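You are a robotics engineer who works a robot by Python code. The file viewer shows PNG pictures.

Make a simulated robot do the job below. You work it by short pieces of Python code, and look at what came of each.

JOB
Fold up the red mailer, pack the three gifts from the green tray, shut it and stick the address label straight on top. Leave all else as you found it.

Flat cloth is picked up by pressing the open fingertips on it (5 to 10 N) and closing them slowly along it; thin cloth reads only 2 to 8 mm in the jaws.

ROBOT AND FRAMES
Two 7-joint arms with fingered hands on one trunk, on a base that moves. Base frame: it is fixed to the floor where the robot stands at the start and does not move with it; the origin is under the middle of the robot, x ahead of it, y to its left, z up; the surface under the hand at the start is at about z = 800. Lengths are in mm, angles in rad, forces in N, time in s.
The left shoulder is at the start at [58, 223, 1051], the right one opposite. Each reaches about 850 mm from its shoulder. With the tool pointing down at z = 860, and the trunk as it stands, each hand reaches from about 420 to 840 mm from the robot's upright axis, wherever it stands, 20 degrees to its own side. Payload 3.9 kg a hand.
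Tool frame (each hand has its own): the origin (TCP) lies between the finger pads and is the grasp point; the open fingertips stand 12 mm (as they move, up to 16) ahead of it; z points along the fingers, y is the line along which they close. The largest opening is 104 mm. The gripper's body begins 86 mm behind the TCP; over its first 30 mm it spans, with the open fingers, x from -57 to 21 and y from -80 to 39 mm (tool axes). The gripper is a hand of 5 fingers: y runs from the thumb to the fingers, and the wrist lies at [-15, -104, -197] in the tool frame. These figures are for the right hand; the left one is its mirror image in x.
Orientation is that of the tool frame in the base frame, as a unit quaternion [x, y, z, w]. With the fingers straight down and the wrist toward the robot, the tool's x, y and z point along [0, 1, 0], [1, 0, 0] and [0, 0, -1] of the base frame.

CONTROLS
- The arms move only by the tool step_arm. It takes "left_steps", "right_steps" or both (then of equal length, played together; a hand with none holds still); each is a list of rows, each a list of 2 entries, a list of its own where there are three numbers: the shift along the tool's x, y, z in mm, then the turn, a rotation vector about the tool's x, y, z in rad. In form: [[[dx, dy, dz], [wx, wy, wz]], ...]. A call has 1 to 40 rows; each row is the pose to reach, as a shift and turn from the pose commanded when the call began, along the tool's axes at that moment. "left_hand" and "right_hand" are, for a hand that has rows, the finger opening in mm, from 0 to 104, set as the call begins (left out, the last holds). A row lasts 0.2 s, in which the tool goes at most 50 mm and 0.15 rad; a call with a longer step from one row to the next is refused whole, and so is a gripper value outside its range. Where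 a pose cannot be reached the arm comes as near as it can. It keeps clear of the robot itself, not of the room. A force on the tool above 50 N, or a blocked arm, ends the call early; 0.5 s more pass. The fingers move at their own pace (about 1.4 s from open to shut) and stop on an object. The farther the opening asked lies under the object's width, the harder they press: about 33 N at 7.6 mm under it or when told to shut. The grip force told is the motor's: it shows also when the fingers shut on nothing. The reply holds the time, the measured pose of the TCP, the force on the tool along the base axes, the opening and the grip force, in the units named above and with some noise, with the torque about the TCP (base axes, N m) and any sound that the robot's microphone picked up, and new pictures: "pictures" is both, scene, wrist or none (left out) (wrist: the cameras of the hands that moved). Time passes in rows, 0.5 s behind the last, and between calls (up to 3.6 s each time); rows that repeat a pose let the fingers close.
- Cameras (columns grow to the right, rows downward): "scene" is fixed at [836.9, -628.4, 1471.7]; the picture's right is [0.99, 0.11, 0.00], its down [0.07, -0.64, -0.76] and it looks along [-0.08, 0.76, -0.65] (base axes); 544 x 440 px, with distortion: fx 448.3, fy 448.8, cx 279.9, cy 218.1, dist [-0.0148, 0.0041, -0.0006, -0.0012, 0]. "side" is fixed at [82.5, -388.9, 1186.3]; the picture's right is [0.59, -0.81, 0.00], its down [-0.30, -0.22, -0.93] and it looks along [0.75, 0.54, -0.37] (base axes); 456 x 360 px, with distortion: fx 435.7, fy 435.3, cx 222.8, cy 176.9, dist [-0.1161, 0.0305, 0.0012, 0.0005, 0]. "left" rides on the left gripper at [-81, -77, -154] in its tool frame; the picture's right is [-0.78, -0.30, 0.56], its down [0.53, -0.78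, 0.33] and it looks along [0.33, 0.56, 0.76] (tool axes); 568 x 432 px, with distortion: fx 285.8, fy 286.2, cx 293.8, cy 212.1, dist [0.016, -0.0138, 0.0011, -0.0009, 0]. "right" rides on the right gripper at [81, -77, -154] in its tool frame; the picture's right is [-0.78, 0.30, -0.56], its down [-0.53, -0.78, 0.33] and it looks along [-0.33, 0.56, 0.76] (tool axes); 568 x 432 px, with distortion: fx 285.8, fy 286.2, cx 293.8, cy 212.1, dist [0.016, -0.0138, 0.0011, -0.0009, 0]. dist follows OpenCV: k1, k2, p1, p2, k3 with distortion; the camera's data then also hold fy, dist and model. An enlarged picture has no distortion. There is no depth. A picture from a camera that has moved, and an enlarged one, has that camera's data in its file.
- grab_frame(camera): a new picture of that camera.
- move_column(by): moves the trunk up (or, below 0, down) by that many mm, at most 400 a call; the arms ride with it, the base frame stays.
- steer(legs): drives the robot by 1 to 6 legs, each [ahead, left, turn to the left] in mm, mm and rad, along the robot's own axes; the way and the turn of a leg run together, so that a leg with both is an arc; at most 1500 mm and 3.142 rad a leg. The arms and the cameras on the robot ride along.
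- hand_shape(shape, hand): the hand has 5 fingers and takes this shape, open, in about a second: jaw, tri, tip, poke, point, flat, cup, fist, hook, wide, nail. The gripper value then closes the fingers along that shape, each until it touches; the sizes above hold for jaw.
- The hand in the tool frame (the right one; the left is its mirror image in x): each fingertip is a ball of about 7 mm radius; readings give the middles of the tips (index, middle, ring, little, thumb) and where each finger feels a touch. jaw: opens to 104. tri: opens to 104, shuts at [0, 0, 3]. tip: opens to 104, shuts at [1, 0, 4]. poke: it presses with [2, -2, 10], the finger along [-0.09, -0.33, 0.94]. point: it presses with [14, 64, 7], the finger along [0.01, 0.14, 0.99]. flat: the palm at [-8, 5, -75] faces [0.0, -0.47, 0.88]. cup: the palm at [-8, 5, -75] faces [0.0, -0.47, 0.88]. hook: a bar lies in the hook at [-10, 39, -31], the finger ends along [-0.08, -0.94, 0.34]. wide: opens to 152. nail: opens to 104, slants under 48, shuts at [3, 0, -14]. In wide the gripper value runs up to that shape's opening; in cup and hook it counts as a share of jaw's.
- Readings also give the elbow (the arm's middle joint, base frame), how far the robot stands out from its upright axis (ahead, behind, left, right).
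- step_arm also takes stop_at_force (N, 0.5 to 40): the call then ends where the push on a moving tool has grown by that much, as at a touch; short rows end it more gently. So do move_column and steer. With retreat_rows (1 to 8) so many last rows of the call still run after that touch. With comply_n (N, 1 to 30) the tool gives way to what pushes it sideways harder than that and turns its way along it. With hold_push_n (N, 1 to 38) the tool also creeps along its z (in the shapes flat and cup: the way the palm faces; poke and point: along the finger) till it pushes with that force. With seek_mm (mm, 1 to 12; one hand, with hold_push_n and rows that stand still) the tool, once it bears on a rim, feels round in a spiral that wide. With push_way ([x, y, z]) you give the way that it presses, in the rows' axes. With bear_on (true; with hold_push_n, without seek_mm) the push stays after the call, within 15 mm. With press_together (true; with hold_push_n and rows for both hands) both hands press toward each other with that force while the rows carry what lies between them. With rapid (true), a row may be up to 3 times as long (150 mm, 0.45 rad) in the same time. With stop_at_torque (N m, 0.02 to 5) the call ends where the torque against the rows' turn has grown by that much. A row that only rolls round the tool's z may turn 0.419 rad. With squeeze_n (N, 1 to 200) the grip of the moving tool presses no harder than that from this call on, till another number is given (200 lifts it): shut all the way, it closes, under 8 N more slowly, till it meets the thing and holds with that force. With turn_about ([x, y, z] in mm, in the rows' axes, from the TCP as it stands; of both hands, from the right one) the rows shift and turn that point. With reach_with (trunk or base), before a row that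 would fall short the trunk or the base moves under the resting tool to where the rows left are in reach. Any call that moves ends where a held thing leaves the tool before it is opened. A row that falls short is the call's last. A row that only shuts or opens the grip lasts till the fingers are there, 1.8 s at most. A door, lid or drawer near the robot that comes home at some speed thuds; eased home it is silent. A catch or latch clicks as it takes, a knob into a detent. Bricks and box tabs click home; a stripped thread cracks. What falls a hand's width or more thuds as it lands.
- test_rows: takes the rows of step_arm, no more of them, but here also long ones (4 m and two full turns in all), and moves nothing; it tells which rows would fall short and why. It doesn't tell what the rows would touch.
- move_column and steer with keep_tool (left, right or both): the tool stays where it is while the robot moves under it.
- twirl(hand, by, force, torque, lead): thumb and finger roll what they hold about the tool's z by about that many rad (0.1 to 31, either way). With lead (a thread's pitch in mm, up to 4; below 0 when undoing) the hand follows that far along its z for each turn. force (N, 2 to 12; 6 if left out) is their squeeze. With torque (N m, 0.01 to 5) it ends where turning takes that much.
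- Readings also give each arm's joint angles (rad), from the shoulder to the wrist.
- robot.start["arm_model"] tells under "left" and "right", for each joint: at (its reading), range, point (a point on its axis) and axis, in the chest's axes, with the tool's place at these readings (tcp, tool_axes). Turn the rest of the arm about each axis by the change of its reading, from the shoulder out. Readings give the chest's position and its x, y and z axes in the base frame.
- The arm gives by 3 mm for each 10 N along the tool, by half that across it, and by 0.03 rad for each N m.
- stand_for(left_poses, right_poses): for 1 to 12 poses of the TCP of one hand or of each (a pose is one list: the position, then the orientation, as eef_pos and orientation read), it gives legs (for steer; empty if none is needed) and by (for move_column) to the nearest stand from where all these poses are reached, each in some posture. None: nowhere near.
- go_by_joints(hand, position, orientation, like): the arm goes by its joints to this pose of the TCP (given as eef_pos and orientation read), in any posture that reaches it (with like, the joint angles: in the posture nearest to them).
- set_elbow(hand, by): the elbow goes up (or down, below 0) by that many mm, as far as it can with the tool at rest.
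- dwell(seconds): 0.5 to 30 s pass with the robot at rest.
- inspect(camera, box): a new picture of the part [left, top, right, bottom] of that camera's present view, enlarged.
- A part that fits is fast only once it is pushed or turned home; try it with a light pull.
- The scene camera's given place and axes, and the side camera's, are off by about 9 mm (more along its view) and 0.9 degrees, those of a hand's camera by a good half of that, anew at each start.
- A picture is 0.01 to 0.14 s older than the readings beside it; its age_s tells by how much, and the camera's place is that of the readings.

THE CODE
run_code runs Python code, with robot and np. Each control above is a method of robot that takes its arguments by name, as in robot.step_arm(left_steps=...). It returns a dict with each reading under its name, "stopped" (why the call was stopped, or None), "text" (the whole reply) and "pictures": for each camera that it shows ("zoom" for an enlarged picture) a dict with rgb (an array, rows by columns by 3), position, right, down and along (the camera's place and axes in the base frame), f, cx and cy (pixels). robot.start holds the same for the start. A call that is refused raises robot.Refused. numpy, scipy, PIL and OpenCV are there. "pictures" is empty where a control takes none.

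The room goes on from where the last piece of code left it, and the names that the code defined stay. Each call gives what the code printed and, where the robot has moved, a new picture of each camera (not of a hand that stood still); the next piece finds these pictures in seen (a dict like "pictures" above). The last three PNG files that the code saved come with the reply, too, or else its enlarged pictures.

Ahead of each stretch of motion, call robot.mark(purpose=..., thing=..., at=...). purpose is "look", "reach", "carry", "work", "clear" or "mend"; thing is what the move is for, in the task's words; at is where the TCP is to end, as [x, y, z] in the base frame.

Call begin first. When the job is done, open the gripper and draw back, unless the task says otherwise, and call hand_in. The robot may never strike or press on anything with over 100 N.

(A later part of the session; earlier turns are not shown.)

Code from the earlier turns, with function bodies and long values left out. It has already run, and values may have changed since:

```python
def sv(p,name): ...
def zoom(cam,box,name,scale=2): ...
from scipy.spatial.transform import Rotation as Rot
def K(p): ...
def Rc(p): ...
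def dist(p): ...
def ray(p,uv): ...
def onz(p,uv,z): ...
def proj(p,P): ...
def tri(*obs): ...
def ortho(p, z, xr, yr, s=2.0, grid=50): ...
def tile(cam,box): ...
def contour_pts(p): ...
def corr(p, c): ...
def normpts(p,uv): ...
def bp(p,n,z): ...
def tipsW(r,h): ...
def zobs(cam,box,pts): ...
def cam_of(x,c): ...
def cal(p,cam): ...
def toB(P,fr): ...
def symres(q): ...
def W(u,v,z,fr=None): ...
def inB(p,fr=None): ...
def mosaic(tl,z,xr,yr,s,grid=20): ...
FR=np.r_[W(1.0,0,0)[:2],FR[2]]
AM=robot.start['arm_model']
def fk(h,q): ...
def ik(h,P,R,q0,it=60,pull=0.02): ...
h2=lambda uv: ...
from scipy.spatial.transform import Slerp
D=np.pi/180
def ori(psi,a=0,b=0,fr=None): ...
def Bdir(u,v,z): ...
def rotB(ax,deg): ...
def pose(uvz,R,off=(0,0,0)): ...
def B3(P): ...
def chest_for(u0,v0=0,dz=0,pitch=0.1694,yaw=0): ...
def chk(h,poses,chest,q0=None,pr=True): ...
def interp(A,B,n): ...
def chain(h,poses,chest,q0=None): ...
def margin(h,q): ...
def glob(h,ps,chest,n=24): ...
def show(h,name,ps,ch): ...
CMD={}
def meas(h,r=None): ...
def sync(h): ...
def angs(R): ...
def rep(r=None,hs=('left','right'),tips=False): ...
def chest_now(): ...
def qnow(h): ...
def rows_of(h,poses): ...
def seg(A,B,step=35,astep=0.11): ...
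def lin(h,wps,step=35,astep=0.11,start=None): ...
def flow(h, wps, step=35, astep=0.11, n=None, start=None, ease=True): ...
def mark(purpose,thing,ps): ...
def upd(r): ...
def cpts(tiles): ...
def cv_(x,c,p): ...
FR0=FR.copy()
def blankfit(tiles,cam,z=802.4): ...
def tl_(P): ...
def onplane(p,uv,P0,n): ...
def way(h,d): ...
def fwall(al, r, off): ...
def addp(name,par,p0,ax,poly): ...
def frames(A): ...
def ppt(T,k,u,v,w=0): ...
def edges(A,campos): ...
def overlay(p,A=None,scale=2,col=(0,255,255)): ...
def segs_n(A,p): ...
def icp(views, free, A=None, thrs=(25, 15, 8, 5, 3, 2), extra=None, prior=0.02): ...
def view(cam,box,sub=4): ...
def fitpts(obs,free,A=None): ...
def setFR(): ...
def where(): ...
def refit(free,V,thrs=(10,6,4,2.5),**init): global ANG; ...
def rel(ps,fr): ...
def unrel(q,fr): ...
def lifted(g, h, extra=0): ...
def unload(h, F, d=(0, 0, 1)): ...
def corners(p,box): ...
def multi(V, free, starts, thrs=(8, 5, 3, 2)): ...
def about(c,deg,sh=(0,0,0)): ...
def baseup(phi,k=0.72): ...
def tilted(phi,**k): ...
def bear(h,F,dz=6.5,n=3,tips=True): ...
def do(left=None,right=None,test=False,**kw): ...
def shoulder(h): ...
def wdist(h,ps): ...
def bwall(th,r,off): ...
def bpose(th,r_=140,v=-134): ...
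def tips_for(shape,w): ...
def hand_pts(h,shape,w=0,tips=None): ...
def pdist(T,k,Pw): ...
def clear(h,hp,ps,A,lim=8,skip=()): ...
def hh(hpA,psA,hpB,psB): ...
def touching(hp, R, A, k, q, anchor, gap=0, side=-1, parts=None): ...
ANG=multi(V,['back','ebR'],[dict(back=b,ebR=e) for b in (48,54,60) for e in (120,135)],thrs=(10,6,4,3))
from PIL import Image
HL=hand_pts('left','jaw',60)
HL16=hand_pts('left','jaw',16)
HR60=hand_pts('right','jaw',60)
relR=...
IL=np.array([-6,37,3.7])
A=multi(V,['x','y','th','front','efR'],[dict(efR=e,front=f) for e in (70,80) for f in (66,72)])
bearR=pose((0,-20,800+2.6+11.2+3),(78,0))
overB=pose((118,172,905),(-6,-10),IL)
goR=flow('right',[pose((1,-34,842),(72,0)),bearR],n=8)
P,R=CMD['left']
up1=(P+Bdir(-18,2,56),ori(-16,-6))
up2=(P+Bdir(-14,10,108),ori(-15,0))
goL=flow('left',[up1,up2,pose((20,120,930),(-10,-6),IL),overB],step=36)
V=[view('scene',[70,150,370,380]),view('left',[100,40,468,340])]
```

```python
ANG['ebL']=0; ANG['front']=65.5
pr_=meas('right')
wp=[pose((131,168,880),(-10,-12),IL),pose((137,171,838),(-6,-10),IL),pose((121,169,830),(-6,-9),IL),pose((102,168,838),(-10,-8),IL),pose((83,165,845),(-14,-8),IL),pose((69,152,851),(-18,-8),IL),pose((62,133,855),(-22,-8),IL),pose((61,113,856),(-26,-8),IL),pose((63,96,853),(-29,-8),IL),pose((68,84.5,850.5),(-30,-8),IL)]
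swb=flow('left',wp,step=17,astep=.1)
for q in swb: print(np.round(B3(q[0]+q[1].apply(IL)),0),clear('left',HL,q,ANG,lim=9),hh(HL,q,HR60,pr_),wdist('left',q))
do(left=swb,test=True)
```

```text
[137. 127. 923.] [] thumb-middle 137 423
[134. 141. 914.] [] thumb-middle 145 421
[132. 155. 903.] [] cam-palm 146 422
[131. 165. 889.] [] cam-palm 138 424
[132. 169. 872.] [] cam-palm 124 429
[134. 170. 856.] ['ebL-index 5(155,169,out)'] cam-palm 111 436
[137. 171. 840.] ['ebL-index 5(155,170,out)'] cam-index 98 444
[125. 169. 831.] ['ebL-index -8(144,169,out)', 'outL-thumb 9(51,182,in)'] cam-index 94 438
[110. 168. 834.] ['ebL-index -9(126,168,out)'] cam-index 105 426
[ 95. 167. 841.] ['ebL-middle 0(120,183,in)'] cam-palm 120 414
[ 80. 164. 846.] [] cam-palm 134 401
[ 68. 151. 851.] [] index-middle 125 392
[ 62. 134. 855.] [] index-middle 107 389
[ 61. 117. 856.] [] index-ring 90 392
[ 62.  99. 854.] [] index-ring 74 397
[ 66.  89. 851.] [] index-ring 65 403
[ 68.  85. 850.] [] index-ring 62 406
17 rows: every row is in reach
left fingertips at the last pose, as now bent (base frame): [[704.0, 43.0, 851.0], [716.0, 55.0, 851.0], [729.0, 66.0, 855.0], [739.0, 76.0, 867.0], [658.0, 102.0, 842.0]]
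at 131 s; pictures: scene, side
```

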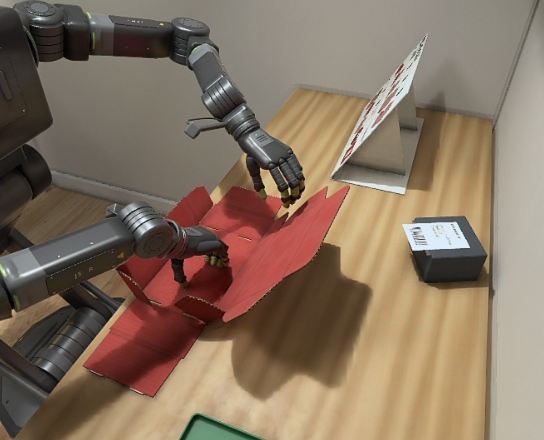

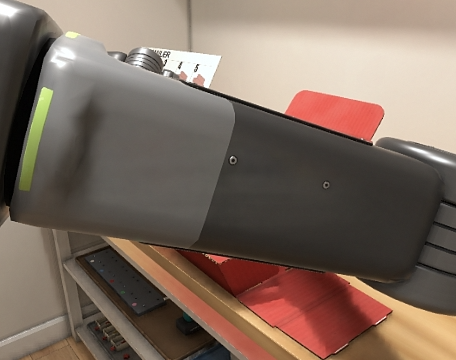

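```python
mark('work','left back ear of the mailer',swb[-1])
r=do(left=swb); rep(hs=['left'],tips=True)
V=[view('scene',[120,130,360,330]),view('left',[150,60,518,360]),view('right',[180,20,500,260])]
A=multi(V,['x','y','th','back','ebL'],[dict(ebL=e,back=f) for e in (125,140) for f in (44,52)])
refit(['x','y','th','front','back','ebL'],V,**A)
Image.fromarray(overlay(V[0][0])).save('a.png')
Image.fromarray(overlay(V[1][0])).save('b.png')
```

```text
l t 136.2 tcp [ 37.4 105.  850.4] ang [-29.9  -8.    0.1] F [-0.6 -0.3  0.5] w 62.8 g 0.0 q [1.18, 0.89, -1.46, 1.9, 0.78, -0.76, 0.67]
   > left_touch: [[-8.7, 39.8, 12.3], -, -, -, -]
   > right_still pressing with: 20
   > right_touch: [-, [-8.6, 36.3, 12.3], -, -, [3.6, -41.3, 11.3]]
   > left joints allow a turn about the tool's z of: [0.349, -2.443]
l t 136.2 tcp [ 37.4 105.  850.4] ang [-29.9  -8.    0.1] F [-0.6 -0.3  0.5] w 62.8 g 0.0 q [1.18, 0.89, -1.46, 1.9, 0.78, -0.76, 0.67]
   tips [[66.5, 81.6, 849.8], [75.3, 96.6, 851.2], [84.4, 110.7, 855.7], [90.6, 123.4, 867.9], [5.2, 124.3, 841.8]]
   > left_touch: [[-8.7, 39.8, 12.3], -, -, -, -]
   > right_still pressing with: 20
   > right_touch: [-, [-8.6, 36.3, 12.3], -, -, [3.6, -41.3, 11.3]]
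   > left joints allow a turn about the tool's z of: [0.349, -2.443]
fit: {'x': 614.3, 'y': -16.3, 'th': -17.8, 'front': 73.8, 'back': 54.0, 'ebL': 143.8} pts [166, 100, 260] rms 1.11
blank in start frame [-40.9  32.6] turn -2.9
at 136 s; pictures: scene, left, side, a.png, b.png
```

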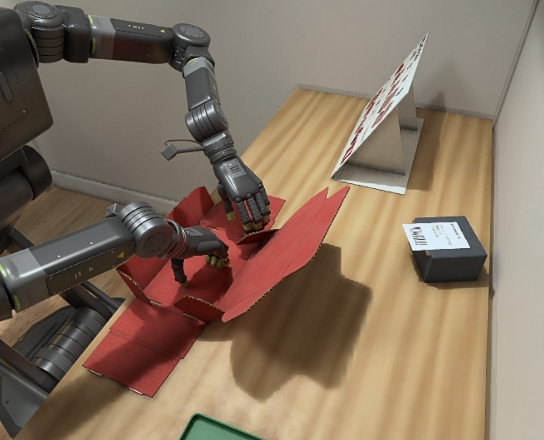

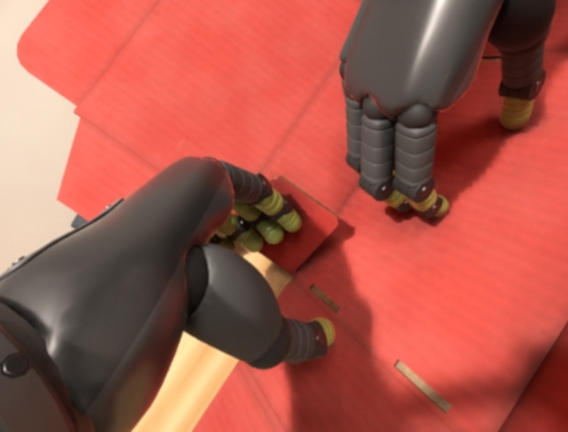

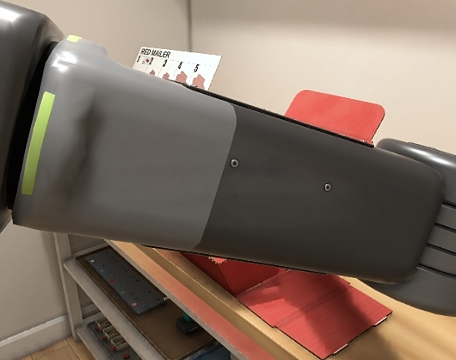

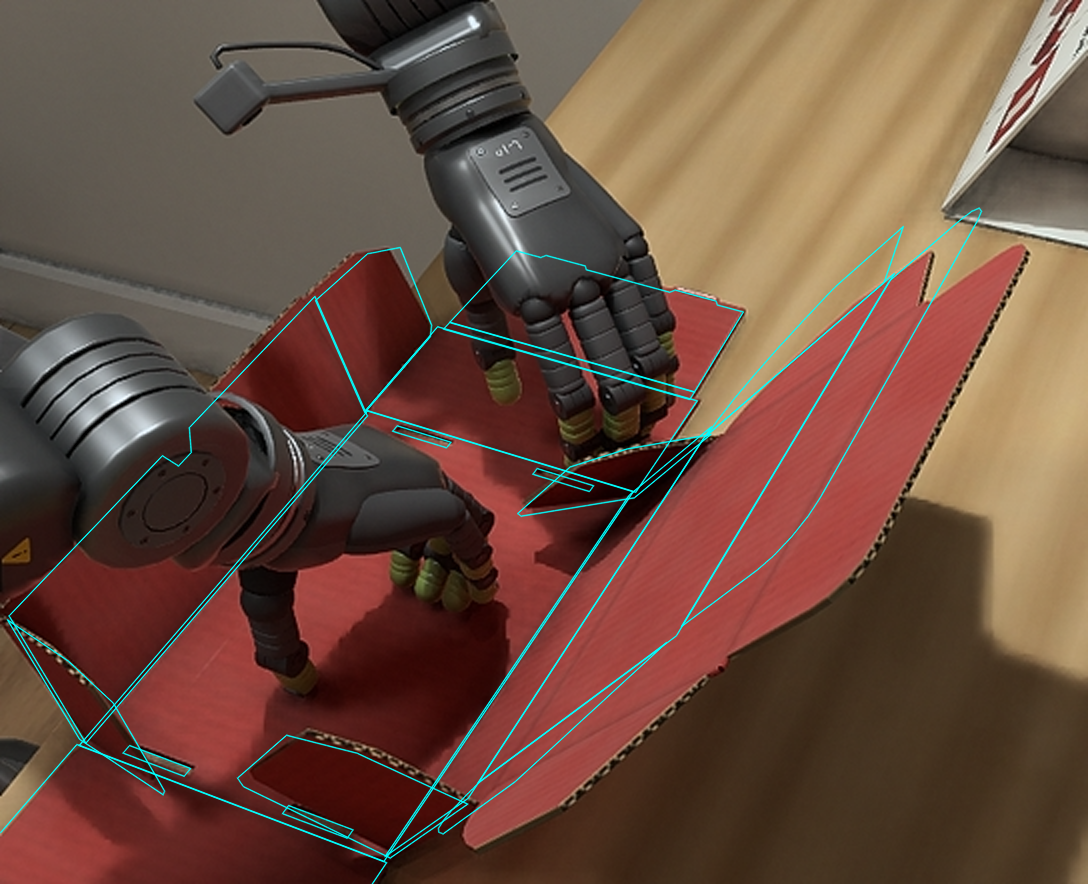

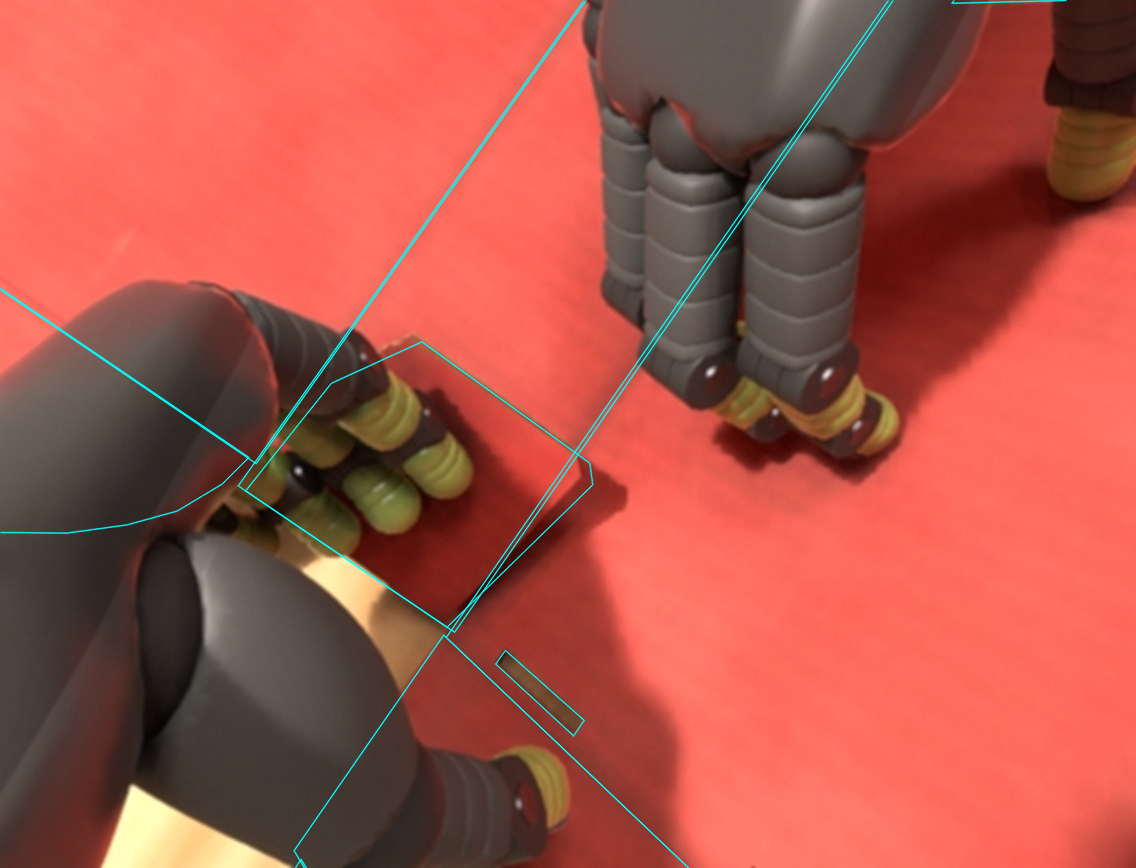

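```python
V=[view('scene',[70,150,370,400])]
refit(['x','y','th','front','back','lid'],V,x=614.8,y=-15.1,th=-17.5,front=66,back=48,ebL=140)
print({h:np.round(AM[h]['range'],2).tolist() if 'range' in AM[h] else AM[h].keys() for h in AM})
print(B3(shoulder('left')),B3(shoulder('right')))
def tst(h,wps,start=None):
    cur=CMD[h]; rows=[]
    for w in wps: rows.append(w)
    r=robot.test_rows(**{h+'_steps':rows_of(h,rows)}); print(r['text'].split('\n')[0][:330])
DU=-60
for name,wps in {
 'side lift':[pose((-60,200,900),(-40,0)),pose((-62+DU,330,850),(-90,-55)),pose((-62+DU,255,790),(-90,-60),(0,-60,2.7)),pose((-50+DU,225,895),(-90,-50),(0,-60,2.7)),pose((-30+DU,130,935),(-90,-45),(0,-60,2.7))],
 'front lift':[pose((-60,200,900),(-30,0)),pose((-130+DU,240,830),(-20,-55)),pose((-55+DU,235,790),(-20,-60),(0,-60,2.7)),pose((-50+DU,205,885),(-20,-60),(0,-60,2.7)),pose((-50+DU,130,915),(-20,-60),(0,-60,2.7))],
 'roll':[pose((-20,220,920),(-60,-20)),pose((DU,209,904),(-90,-35),(2,59,4)),pose((DU,130,935),(-90,-35),(2,59,4)),pose((DU,62,885),(-90,-15),(2,59,4)),pose((DU,117,830),(-90,0))]}.items():
    print(name,[wdist('left',q) for q in wps]); tst('left',wps)
```

```text
fit: {'x': 615.9, 'y': -14.3, 'th': -17.9, 'front': 66.0, 'back': 49.6, 'lid': 0.6} pts [271] rms 0.76
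blank in start frame [-39.9  35. ] turn -2.9
{'left': [[-1.15, 2.97], [-0.4, 2.57], [-2.57, 2.57], [0.03, 2.51], [-2.86, 2.86], [-2.01, 2.01], [-3.0, 3.0]], 'right': [[-1.15, 2.97], [-0.4, 2.57], [-2.57, 2.57], [0.03, 2.51], [-2.86, 2.86], [-2.01, 2.01], [-3.0, 3.0]]}
[-447.49741866  164.65806377 1167.38960977] [-423.61941441 -280.80242738 1167.28126565]
side lift [344, 591, 545, 463, 416]
every row is in reach
front lift [329, 355, 383, 298, 253]
every row is in reach
roll [424, 532, 482, 435, 430]
every row is in reach
at 136 s; pictures: scene, side, 329_zoom.png
```

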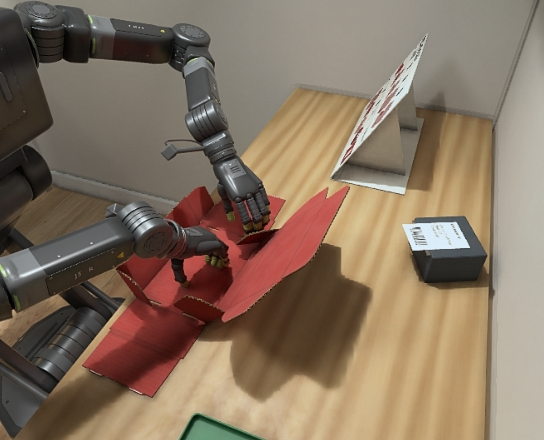

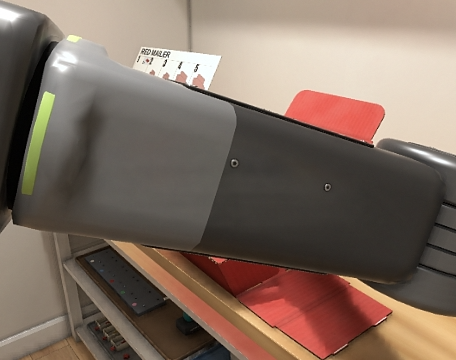

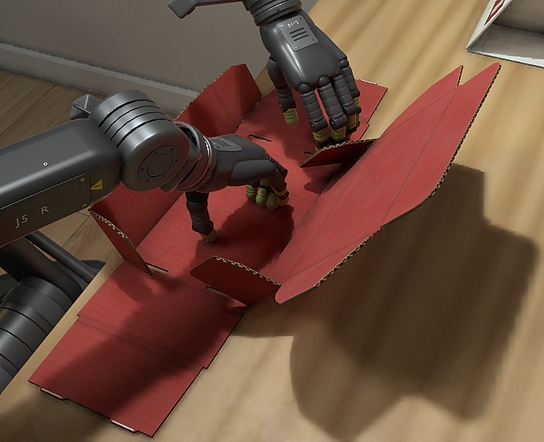

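```python
Arest=dict(ANG,ebL=75)
swf=[]
for be,al,psi,a,rr,s,gap in [(3,78,-20,16,38,48,0),(20,82,-19,13,36,46,0),(40,81,-18,10,34,44,0),(60,78,-16,7,32,42,0),(80,74,-14,5,30,42,0),(100,70,-12,4,29,44,0),(120,67,-10,4,29,50,0),(141,64,-10,4,29,53,0)]:
    A=dict(Arest,efL=be,front=al)
    anc=np.array([-6,15,3.7]) if be<70 else (np.array([-3,5,3.]) if be<110 else np.array([0,-16,2.7]))
    q=touching(HL16,ori(psi,a),A,'efL',(-76.3-rr,117.3+s),anc,gap=gap); swf.append(q)
    print(be,np.round(B3(q[0]),1),clear('left',HL16,q,A,lim=10),hh(HL16,q,HR60,pr_),wdist('left',q))
relL=[pose((63,98,853),(-29,-8),IL),pose((62,116,856),(-27,-7),IL),pose((58,142,860),(-25,-5),IL),pose((-10,190,885),(-23,3)),pose((-100,207,893),(-22,14))]
wp=[pose((-157,204,880),(-22,21)),pose((-168,186,846),(-20,20))]
rows1=flow('left',relL+wp,step=30,astep=.1)
for i,q in enumerate(rows1):
    w=max(16,60-(i+1)*.2*55); print(i,w,np.round(B3(q[0]),0),clear('left',hand_pts('left','jaw',w),q,Arest,lim=8),wdist('left',q))
do(left=rows1,test=True)
```

```text
3 [-137.9  177.9  836.9] ['efL-middle 0(-147,174,out)'] index-index 153 297
20 [-110.   182.9  841.4] ['efL-index 0(-151,165,out)'] index-index 148 313
40 [-88.4 180.8 841.8] ['efL-index 0(-150,172,out)'] index-index 141 324
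60 [-71.9 169.8 843. ] ['efL-index 0(-139,175,out)'] index-index 128 328
80 [-52.8 152.9 843.7] ['efL-index -0(-133,188,out)'] index-index 109 337
100 [-47.5 125.9 847.4] ['efL-index 0(-126,191,out)'] index-index 83 336
120 [-27.5  97.7 848.2] ['efL-thumb -0(-105,167,out)'] index-index 54 355
141 [-36.5  79.3 846.7] ['efL-thumb 0(-105,170,out)'] index-index 37 350
0 49.0 [ 34. 120. 851.] ['ebL-ring -9(125,162,out)'] 399
1 38.0 [ 31. 146. 857.] ['ebL-index -5(101,172,in)'] 397
2 26.999999999999993 [ 23. 169. 864.] [] 394
3 16 [  6. 183. 878.] [] 383
4 16 [-17. 192. 886.] [] 370
5 16 [-42. 199. 890.] [] 354
6 16 [-68. 204. 892.] [] 338
7 16 [-95. 207. 893.] [] 322
8 16 [-121.  207.  891.] [] 305
9 16 [-146.  205.  885.] [] 290
10 16 [-164.  199.  869.] [] 280
11 16 [-168.  190.  853.] [] 278
12 16 [-168.  186.  846.] [] 279
13 rows: every row is in reach
left fingertips at the last pose, as now bent (base frame): [[535.0, 188.0, 829.0], [545.0, 201.0, 830.0], [558.0, 213.0, 834.0], [570.0, 221.0, 845.0], [483.0, 235.0, 857.0]]
at 136 s; pictures: scene, side
```

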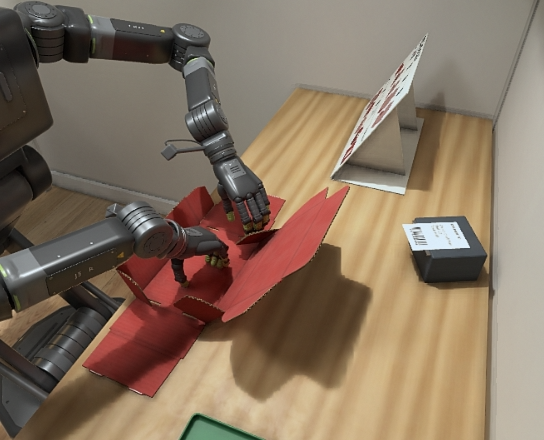

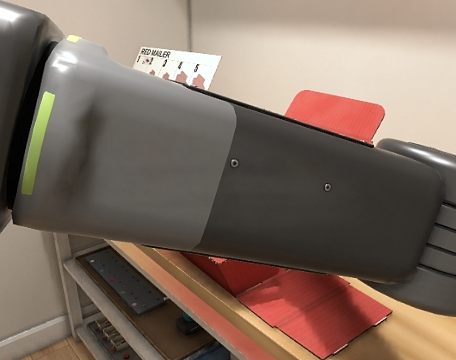

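```python
mark('reach','left front ear of the mailer',rows1[-1])
arcL=[pose((-138,179,838),(-20,16)),pose((-110,182,841),(-19,13)),pose((-88,179,842),(-18,10)),pose((-70,168,843),(-16,7)),pose((-52,149,844),(-14,5)),pose((-38,124,846),(-12,4)),swf[-2],swf[-1]]
rowsA=flow('left',relL+wp[:1]+[pose((-168,190,853),(-20,20))],step=30,astep=.1,ease=True)
rowsB=flow('left',[pose((-158,181,840),(-20,18))]+arcL,step=18,astep=.1,start=rowsA[-1])
for q in rowsB[:3]: print(np.round(B3(q[0]),0),clear('left',HL16,q,Arest,lim=8))
r=do(left=rowsA,left_hand=16)
mark('work','left front ear of the mailer',rowsB[-1])
r=do(left=rowsB); rep(hs=['left'],tips=True)
V=[view('scene',[70,150,370,400]),view('left',[150,100,518,400])]
A=multi(V,['x','y','th','front','efL'],[dict(efL=e,front=f,ebL=75) for e in (128,141) for f in (60,66)])
refit(['x','y','th','front','back','ebL','efL'],V,**A)
Image.fromarray(overlay(V[0][0])).save('a.png')
Image.fromarray(overlay(V[1][0])).save('b.png')
```

```text
[-165.  186.  847.] []
[-153.  180.  839.] ['efL-middle 3(-154,177,out)']
[-138.  179.  838.] ['efL-middle -8(-138,178,out)']
l t 139.3 tcp [-169.7  189.7  852.9] ang [-20.3  19.8  -0.2] F [-0.9 -0.3 -0.2] w 15.2 g 0.0 q [1.24, 1.23, -1.56, 2.37, 1.03, -1.22, 0.81]
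   > right_still pressing with: 20
   > right_touch: [-, [-7.8, 36.0, 11.2], -, -, [3.1, -41.6, 12.5]]
   > left joints allow a turn about the tool's z of: [3.84, -1.92]
l t 142.8 tcp [-38.   77.2 847.3] ang [-10.6   4.   -0.2] F [ 0.2 -0.2 -0.3] w 17.0 g 0.1 q [1.22, 0.78, -1.52, 2.11, 0.68, -1.27, 1.19]
   > left_touch: [-, -, -, -, [-3.0, -24.0, 5.2]]
   > right_still pressing with: 20
   > right_touch: [-, [-7.6, 36.8, 11.7], -, -, [3.6, -41.9, 11.1]]
   > left joints allow a turn about the tool's z of: [3.84, -1.92]
l t 142.8 tcp [-38.   77.2 847.3] ang [-10.6   4.   -0.2] F [ 0.2 -0.2 -0.3] w 17.0 g 0.1 q [1.22, 0.78, -1.52, 2.11, 0.68, -1.27, 1.19]
   tips [[-24.0, 68.1, 841.4], [-21.0, 85.4, 842.1], [-18.1, 102.4, 845.9], [-11.4, 114.3, 857.6], [-53.7, 80.3, 845.1]]
   > left_touch: [-, -, -, -, [-3.0, -24.0, 5.2]]
   > right_still pressing with: 20
   > right_touch: [-, [-7.6, 36.8, 11.7], -, -, [3.6, -41.9, 11.1]]
   > left joints allow a turn about the tool's z of: [3.84, -1.92]
fit: {'x': 615.5, 'y': -14.3, 'th': -17.8, 'front': 68.0, 'back': 49.4, 'ebL': 72.1, 'efL': 140.7} pts [282, 141] rms 0.92
blank in start frame [-40.3  34.8] turn -2.9
at 143 s; pictures: scene, left, side, a.png, b.png
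```

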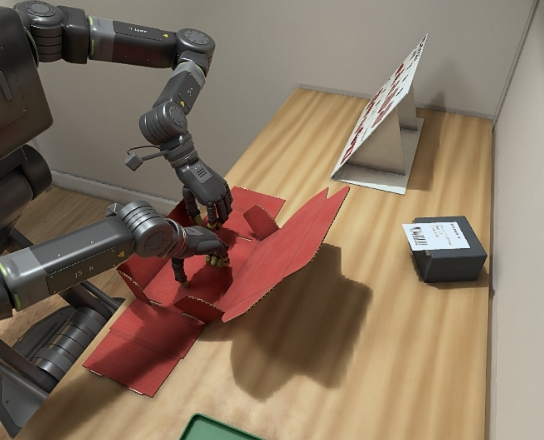

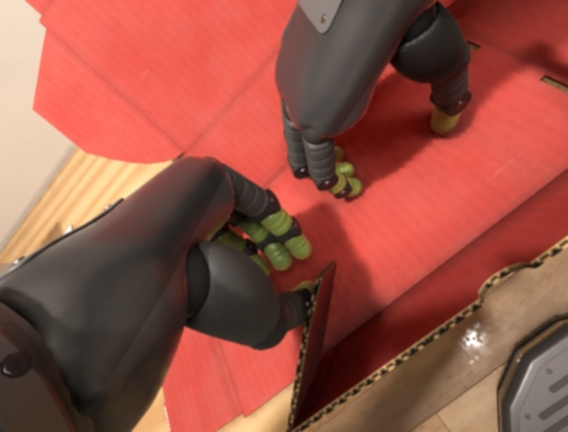

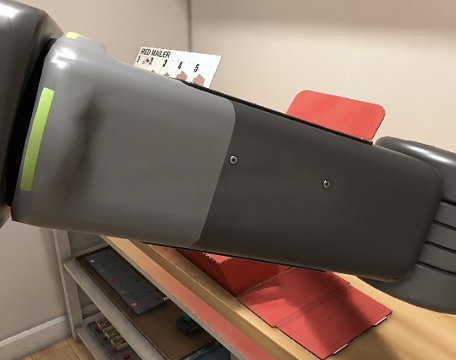

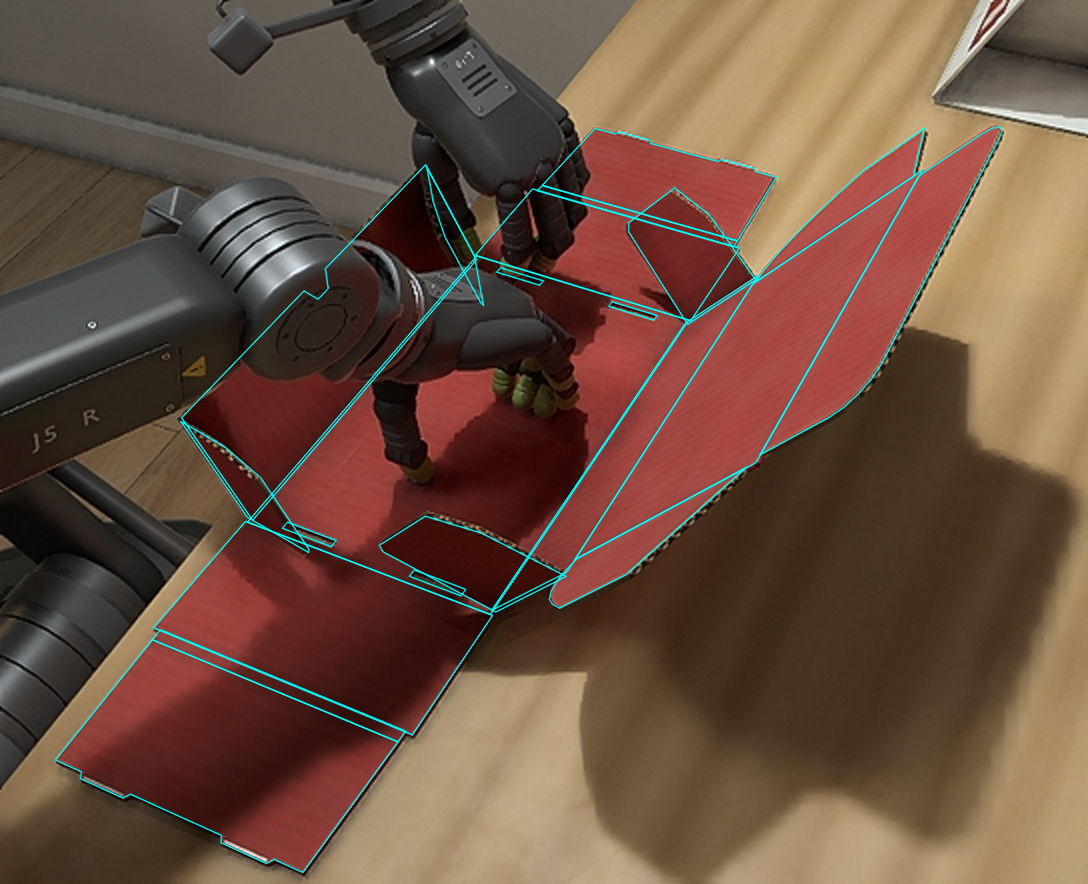

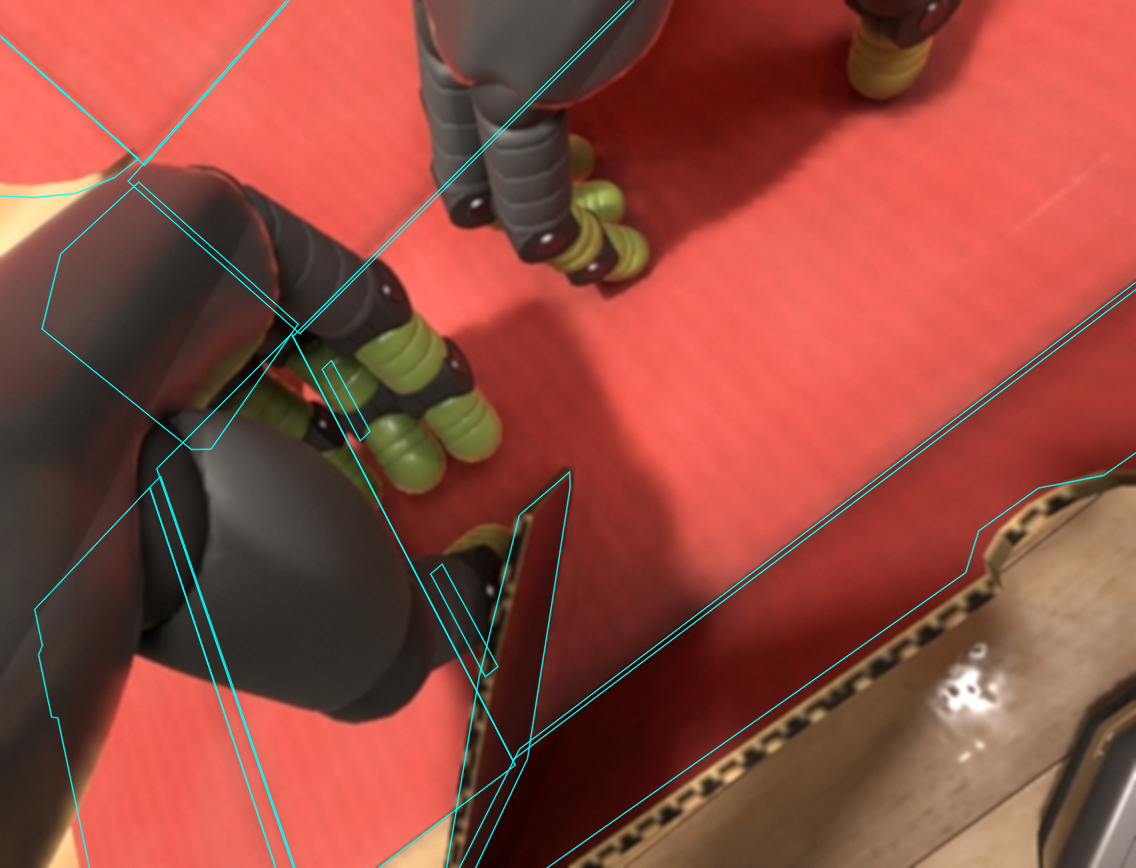

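```python
ANG.update(front=66,efL=74)
FRold=FR.copy()
FRn=np.r_[W(-102,35,0,FR0)[:2],FR0[2]]
An=dict(ANG,x=FRn[0],y=FRn[1],th=FRn[2]/D)
HL36=hand_pts('left','jaw',36); TH36=np.array([0,-26,2.7])
endR=unrel(rel(CMD['right'],FRold),FRn)
outL=[pose((-30,99,848),(-11,4)),pose((-38,126,847),(-13,4)),pose((-50,156,847),(-16,3)),pose((-70,215,862),(-28,-12))]
FR[:]=FRn
preL=pose((-70,312,779),(-75,-62),TH36)
midL=pose((-62,285,845),(-58,-44))
FR[:]=FRold
rowsL=flow('left',outL+[midL,preL],step=34,astep=.12)
n0=6; nd=8
tt=np.linspace(0,1,nd+1)[1:]; tt=tt*tt*(3-2*tt)
sl=Slerp([0,1],Rot.concatenate([CMD['right'][1],endR[1]]))
rowsR=[CMD['right']]*n0+[(CMD['right'][0]+(endR[0]-CMD['right'][0])*t,sl(t)) for t in tt]
for i,q in enumerate(rowsL):
    t=0 if i<n0 else tt[min(i-n0,nd-1)]
    A=dict(ANG,x=ANG['x']+(An['x']-ANG['x'])*t,y=ANG['y']+(An['y']-ANG['y'])*t,th=ANG['th']+(An['th']-ANG['th'])*t)
    print(i,np.round(B3(q[0]),0),angs(q[1]),clear('left',HL36,q,A,lim=14),wdist('left',q))
print(wdist('right',endR))
do(left=rowsL,right=rowsR,test=True)
```

```text
0 [-30.  95. 848.] [-10.8   4.    0. ] [] 353
1 [-38. 126. 847.] [-13.   4.  -0.] ['efL-thumb -11(-134,158,in)'] 345
2 [-50. 156. 847.] [-16.   3.  -0.] ['efL-index -4(-107,191,out)'] 334
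3 [-58. 180. 851.] [-20.1  -2.2  -0.4] [] 323
4 [-64. 200. 859.] [-24.2  -7.3  -0.3] [] 318
5 [-71. 216. 862.] [-28.3 -12.4  -0.1] [] 320
6 [-81. 229. 861.] [-32.2 -17.4  -1.1] [] 329
7 [-94. 241. 860.] [-36.2 -22.5  -1.8] [] 343
8 [-107.  252.  857.] [-40.2 -27.6  -2.2] [] 360
9 [-120.  262.  854.] [-44.4 -32.7  -2.1] [] 381
10 [-131.  270.  850.] [-48.9 -37.7  -1.5] [] 405
11 [-137.  277.  846.] [-53.8 -42.8  -0.4] [] 432
12 [-140.  283.  840.] [-58.  -47.6  -0.6] [] 462
13 [-142.  288.  830.] [-62.2 -52.4  -1.1] [] 495
14 [-144.  293.  817.] [-66.8 -57.2  -1. ] [] 528
15 [-144.  295.  808.] [-70.4 -60.6  -0.4] [] 552
16 [-144.  296.  803.] [-72.1 -62.   -0. ] [] 562
427
17 rows: every row is in reach
left fingertips at the last pose, as now bent (base frame): [[562.0, 299.0, 815.0], [579.0, 299.0, 815.0], [596.0, 303.0, 817.0], [610.0, 312.0, 826.0], [568.0, 315.0, 789.0]]
right fingertips at the last pose, as now bent (base frame): [[562.0, 18.0, 800.0], [576.0, 10.0, 800.0], [590.0, 4.0, 804.0], [605.0, -1.0, 816.0], [532.0, -52.0, 801.0]]
at 143 s; pictures: scene, side
```

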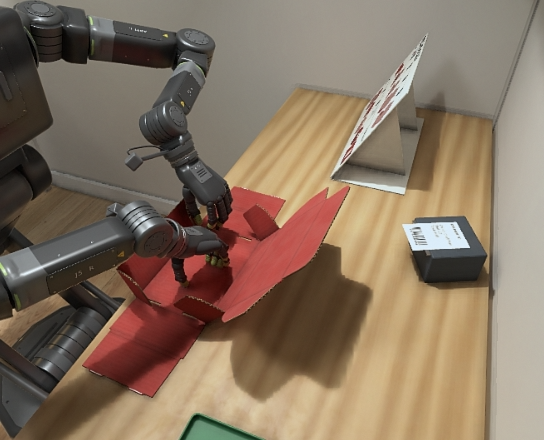

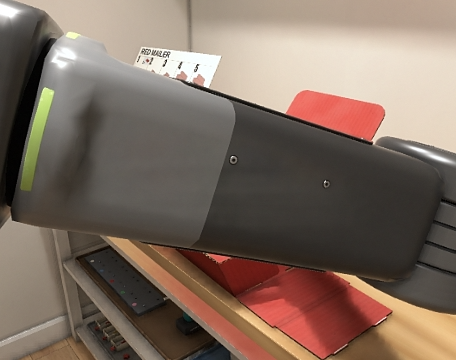

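```python
mark('reach','left side flap of the mailer (slid over the table edge by the right hand)',rowsL[-1])
r=do(left=rowsL,right=rowsR); rep(hs=['right'],tips=True)
V=[view('scene',[40,150,360,410]),view('left',[200,60,568,360]),view('right',[100,0,468,300])]
A=multi(V,['x','y','th'],[dict(An),dict(An,th=An['th']-3),dict(An,th=An['th']+3)],thrs=(14,8,5,3))
refit(['x','y','th','front','back','ebL','efL','efR','ebR'],V,thrs=(5,3,2),**A)
Image.fromarray(overlay(V[0][0])).save('a.png')
Image.fromarray(overlay(V[1][0])).save('b.png')
```

```text
l t 148.2 tcp [-143.7  294.5  804.8] ang [-72.4 -62.    0. ] F [ 0.4 -1.2  0. ] w 18.2 g 0.1 q [0.01, 0.68, 0.12, 1.09, 2.4, -1.76, -1.87]
r t 148.2 tcp [-55.3 -21.1 815.8] ang [81.4 -0.5 -0.8] F [ 6.4  0.1 18.9] w 58.2 g 1.0 q [1.2, 0.54, -1.55, 1.81, 1.23, -0.81, -0.11]
   > right_touch: [[8.5, 40.2, 11.3], [-6.4, 36.4, 12.3], -, -, [-3.5, -38.6, 11.1]]
   > left joints allow a turn about the tool's z of: [1.222, -2.094]
   > right joints allow a turn about the tool's z of: [2.793, -2.967]
r t 148.2 tcp [-55.3 -21.1 815.8] ang [81.4 -0.5 -0.8] F [ 6.4  0.1 18.9] w 58.2 g 1.0 q [1.2, 0.54, -1.55, 1.81, 1.23, -0.81, -0.11]
   tips [[-54.3, 17.2, 812.9], [-39.5, 12.4, 812.1], [-23.0, 12.6, 816.7], [-7.8, 11.8, 829.4], [-54.3, -56.5, 813.8]]
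   > right_touch: [[8.5, 40.2, 11.3], [-6.4, 36.4, 12.3], -, -, [-3.5, -38.6, 11.1]]
   > left joints allow a turn about the tool's z of: [1.222, -2.094]
   > right joints allow a turn about the tool's z of: [2.793, -2.967]
fit: {'x': 552.3, 'y': 0.2, 'th': -13.9, 'front': 81.1, 'back': 48.5, 'ebL': 69.9, 'efL': 57.6, 'efR': 72.1, 'ebR': 78.6} pts [72, 41, 69] rms 1.01
blank in start frame [-105.1   32.6] turn 1.1
at 148 s; pictures: scene, right, left, side, a.png, b.png
```

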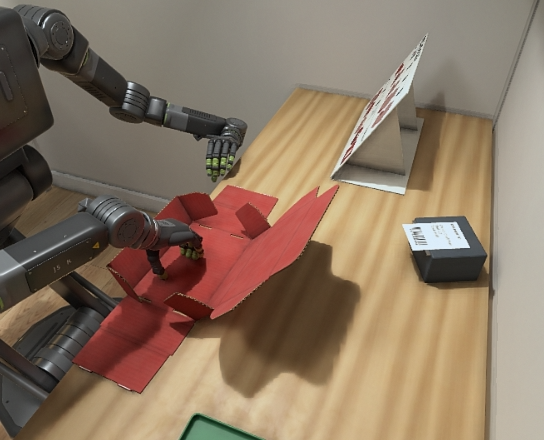

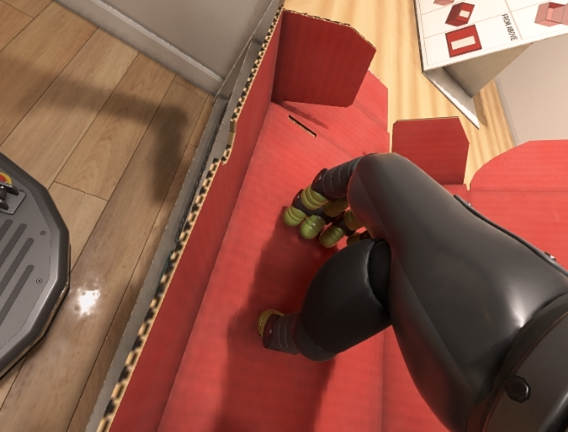

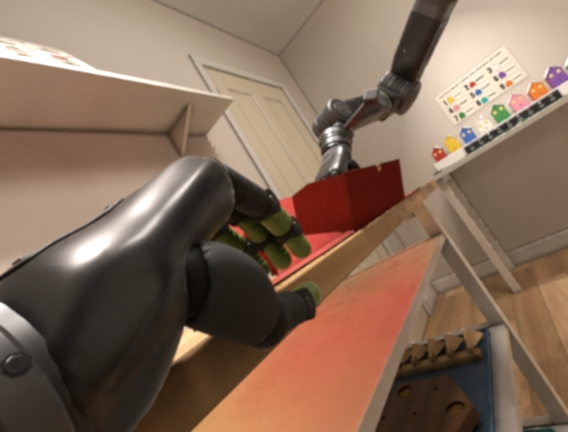

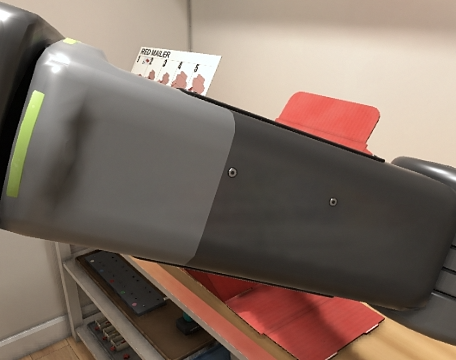

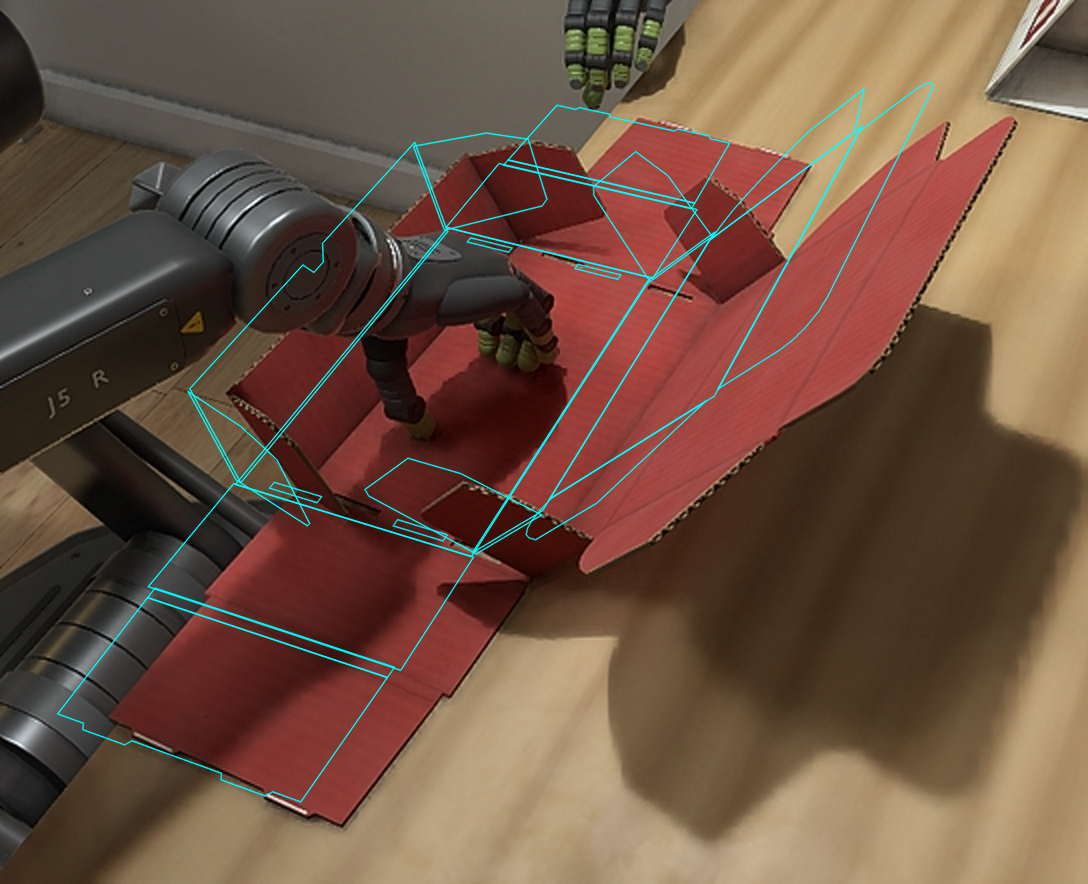

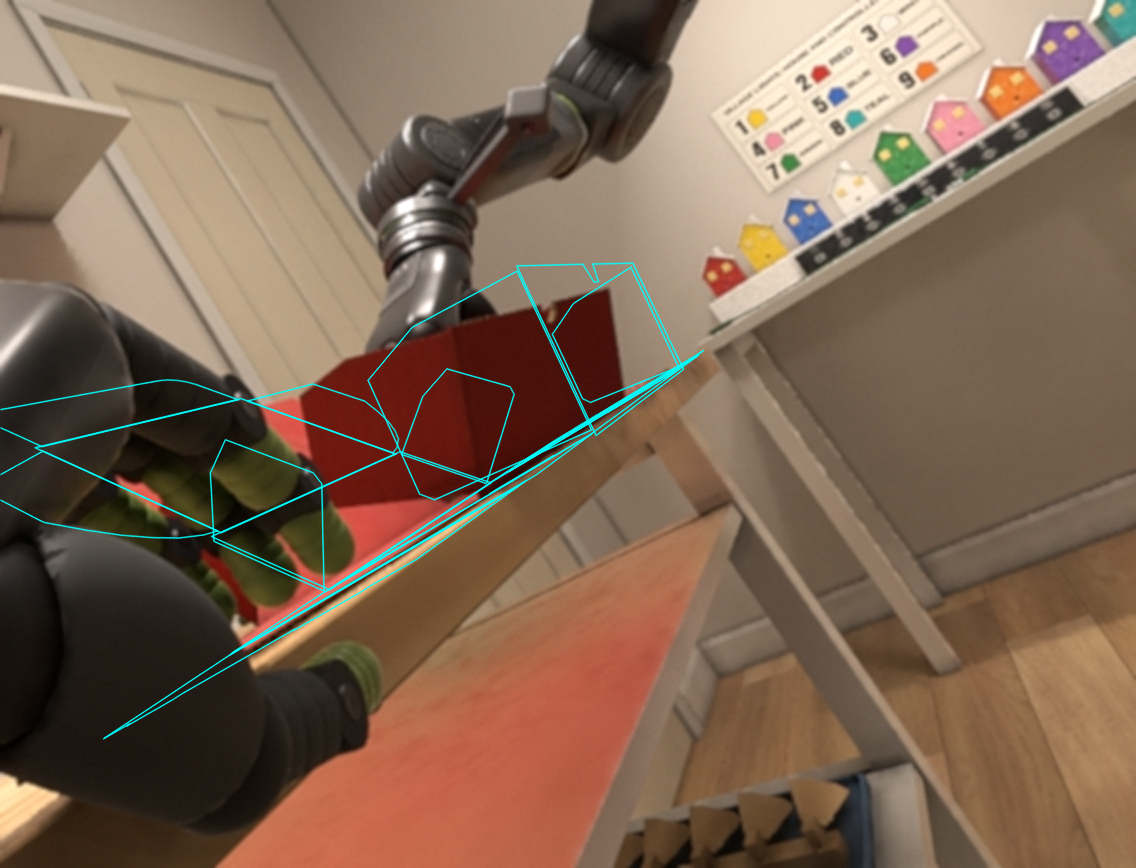

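```python
ANG.update(front=66,back=49,ebL=72,efL=74,efR=72,ebR=76)
st=[]
for du in (-60,-70,-80):
    for t in (-9,-6,-3):
        q=W(du,35,0,FR0); st.append(dict(x=q[0],y=q[1],th=FR0[2]/D+t))
A=multi(V[:1],['x','y','th'],st,thrs=(14,8,5,3))
refit(['x','y','th','front','back','ebL','efL','efR','ebR'],[V[0],V[2]],thrs=(5,3,2),**A)
Image.fromarray(overlay(V[0][0])).save('a.png')
Image.fromarray(overlay(V[2][0])).save('b.png')
rep(tips=True)
T=frames(ANG)
for k,q in (('innL',(-70.7,275.5)),('innR',(-70.7,-275.5))): print(k,np.round(toB(ppt(T,k,*q),FR0),1))
```

```text
fit: {'x': 596.0, 'y': -9.7, 'th': -18.0, 'front': 65.9, 'back': 49.1, 'ebL': 78.5, 'efL': 77.1, 'efR': 71.8, 'ebR': 77.7} pts [295, 291] rms 0.73
blank in start frame [-60.3  34.2] turn -3.0
l t 148.2 tcp [-124.4  295.9  804.8] ang [-72.3 -62.    0. ] F [ 0.4 -1.2  0. ] w 18.2 g 0.1 q [0.01, 0.68, 0.12, 1.09, 2.4, -1.76, -1.87]
   tips [[-126.9, 282.9, 816.5], [-110.4, 288.9, 816.6], [-95.1, 297.6, 817.9], [-85.5, 310.0, 826.6], [-126.2, 302.1, 789.4]]
r t 148.2 tcp [-35.3 -19.6 815.8] ang [81.5 -0.5 -0.8] F [ 6.4  0.1 18.9] w 58.2 g 1.0 q [1.2, 0.54, -1.55, 1.81, 1.23, -0.81, -0.11]
   tips [[-34.4, 18.7, 812.9], [-19.6, 14.0, 812.1], [-3.1, 14.2, 816.7], [12.1, 13.4, 829.4], [-34.2, -54.9, 813.8]]
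   > right_touch: [[8.5, 40.2, 11.3], [-6.4, 36.4, 12.3], -, -, [-3.5, -38.6, 11.1]]
   > left joints allow a turn about the tool's z of: [1.222, -2.094]
   > right joints allow a turn about the tool's z of: [2.793, -2.967]
innL [-116.4  313.1]
innR [-145.4 -237.2]
at 148 s; pictures: a.png, b.png
```

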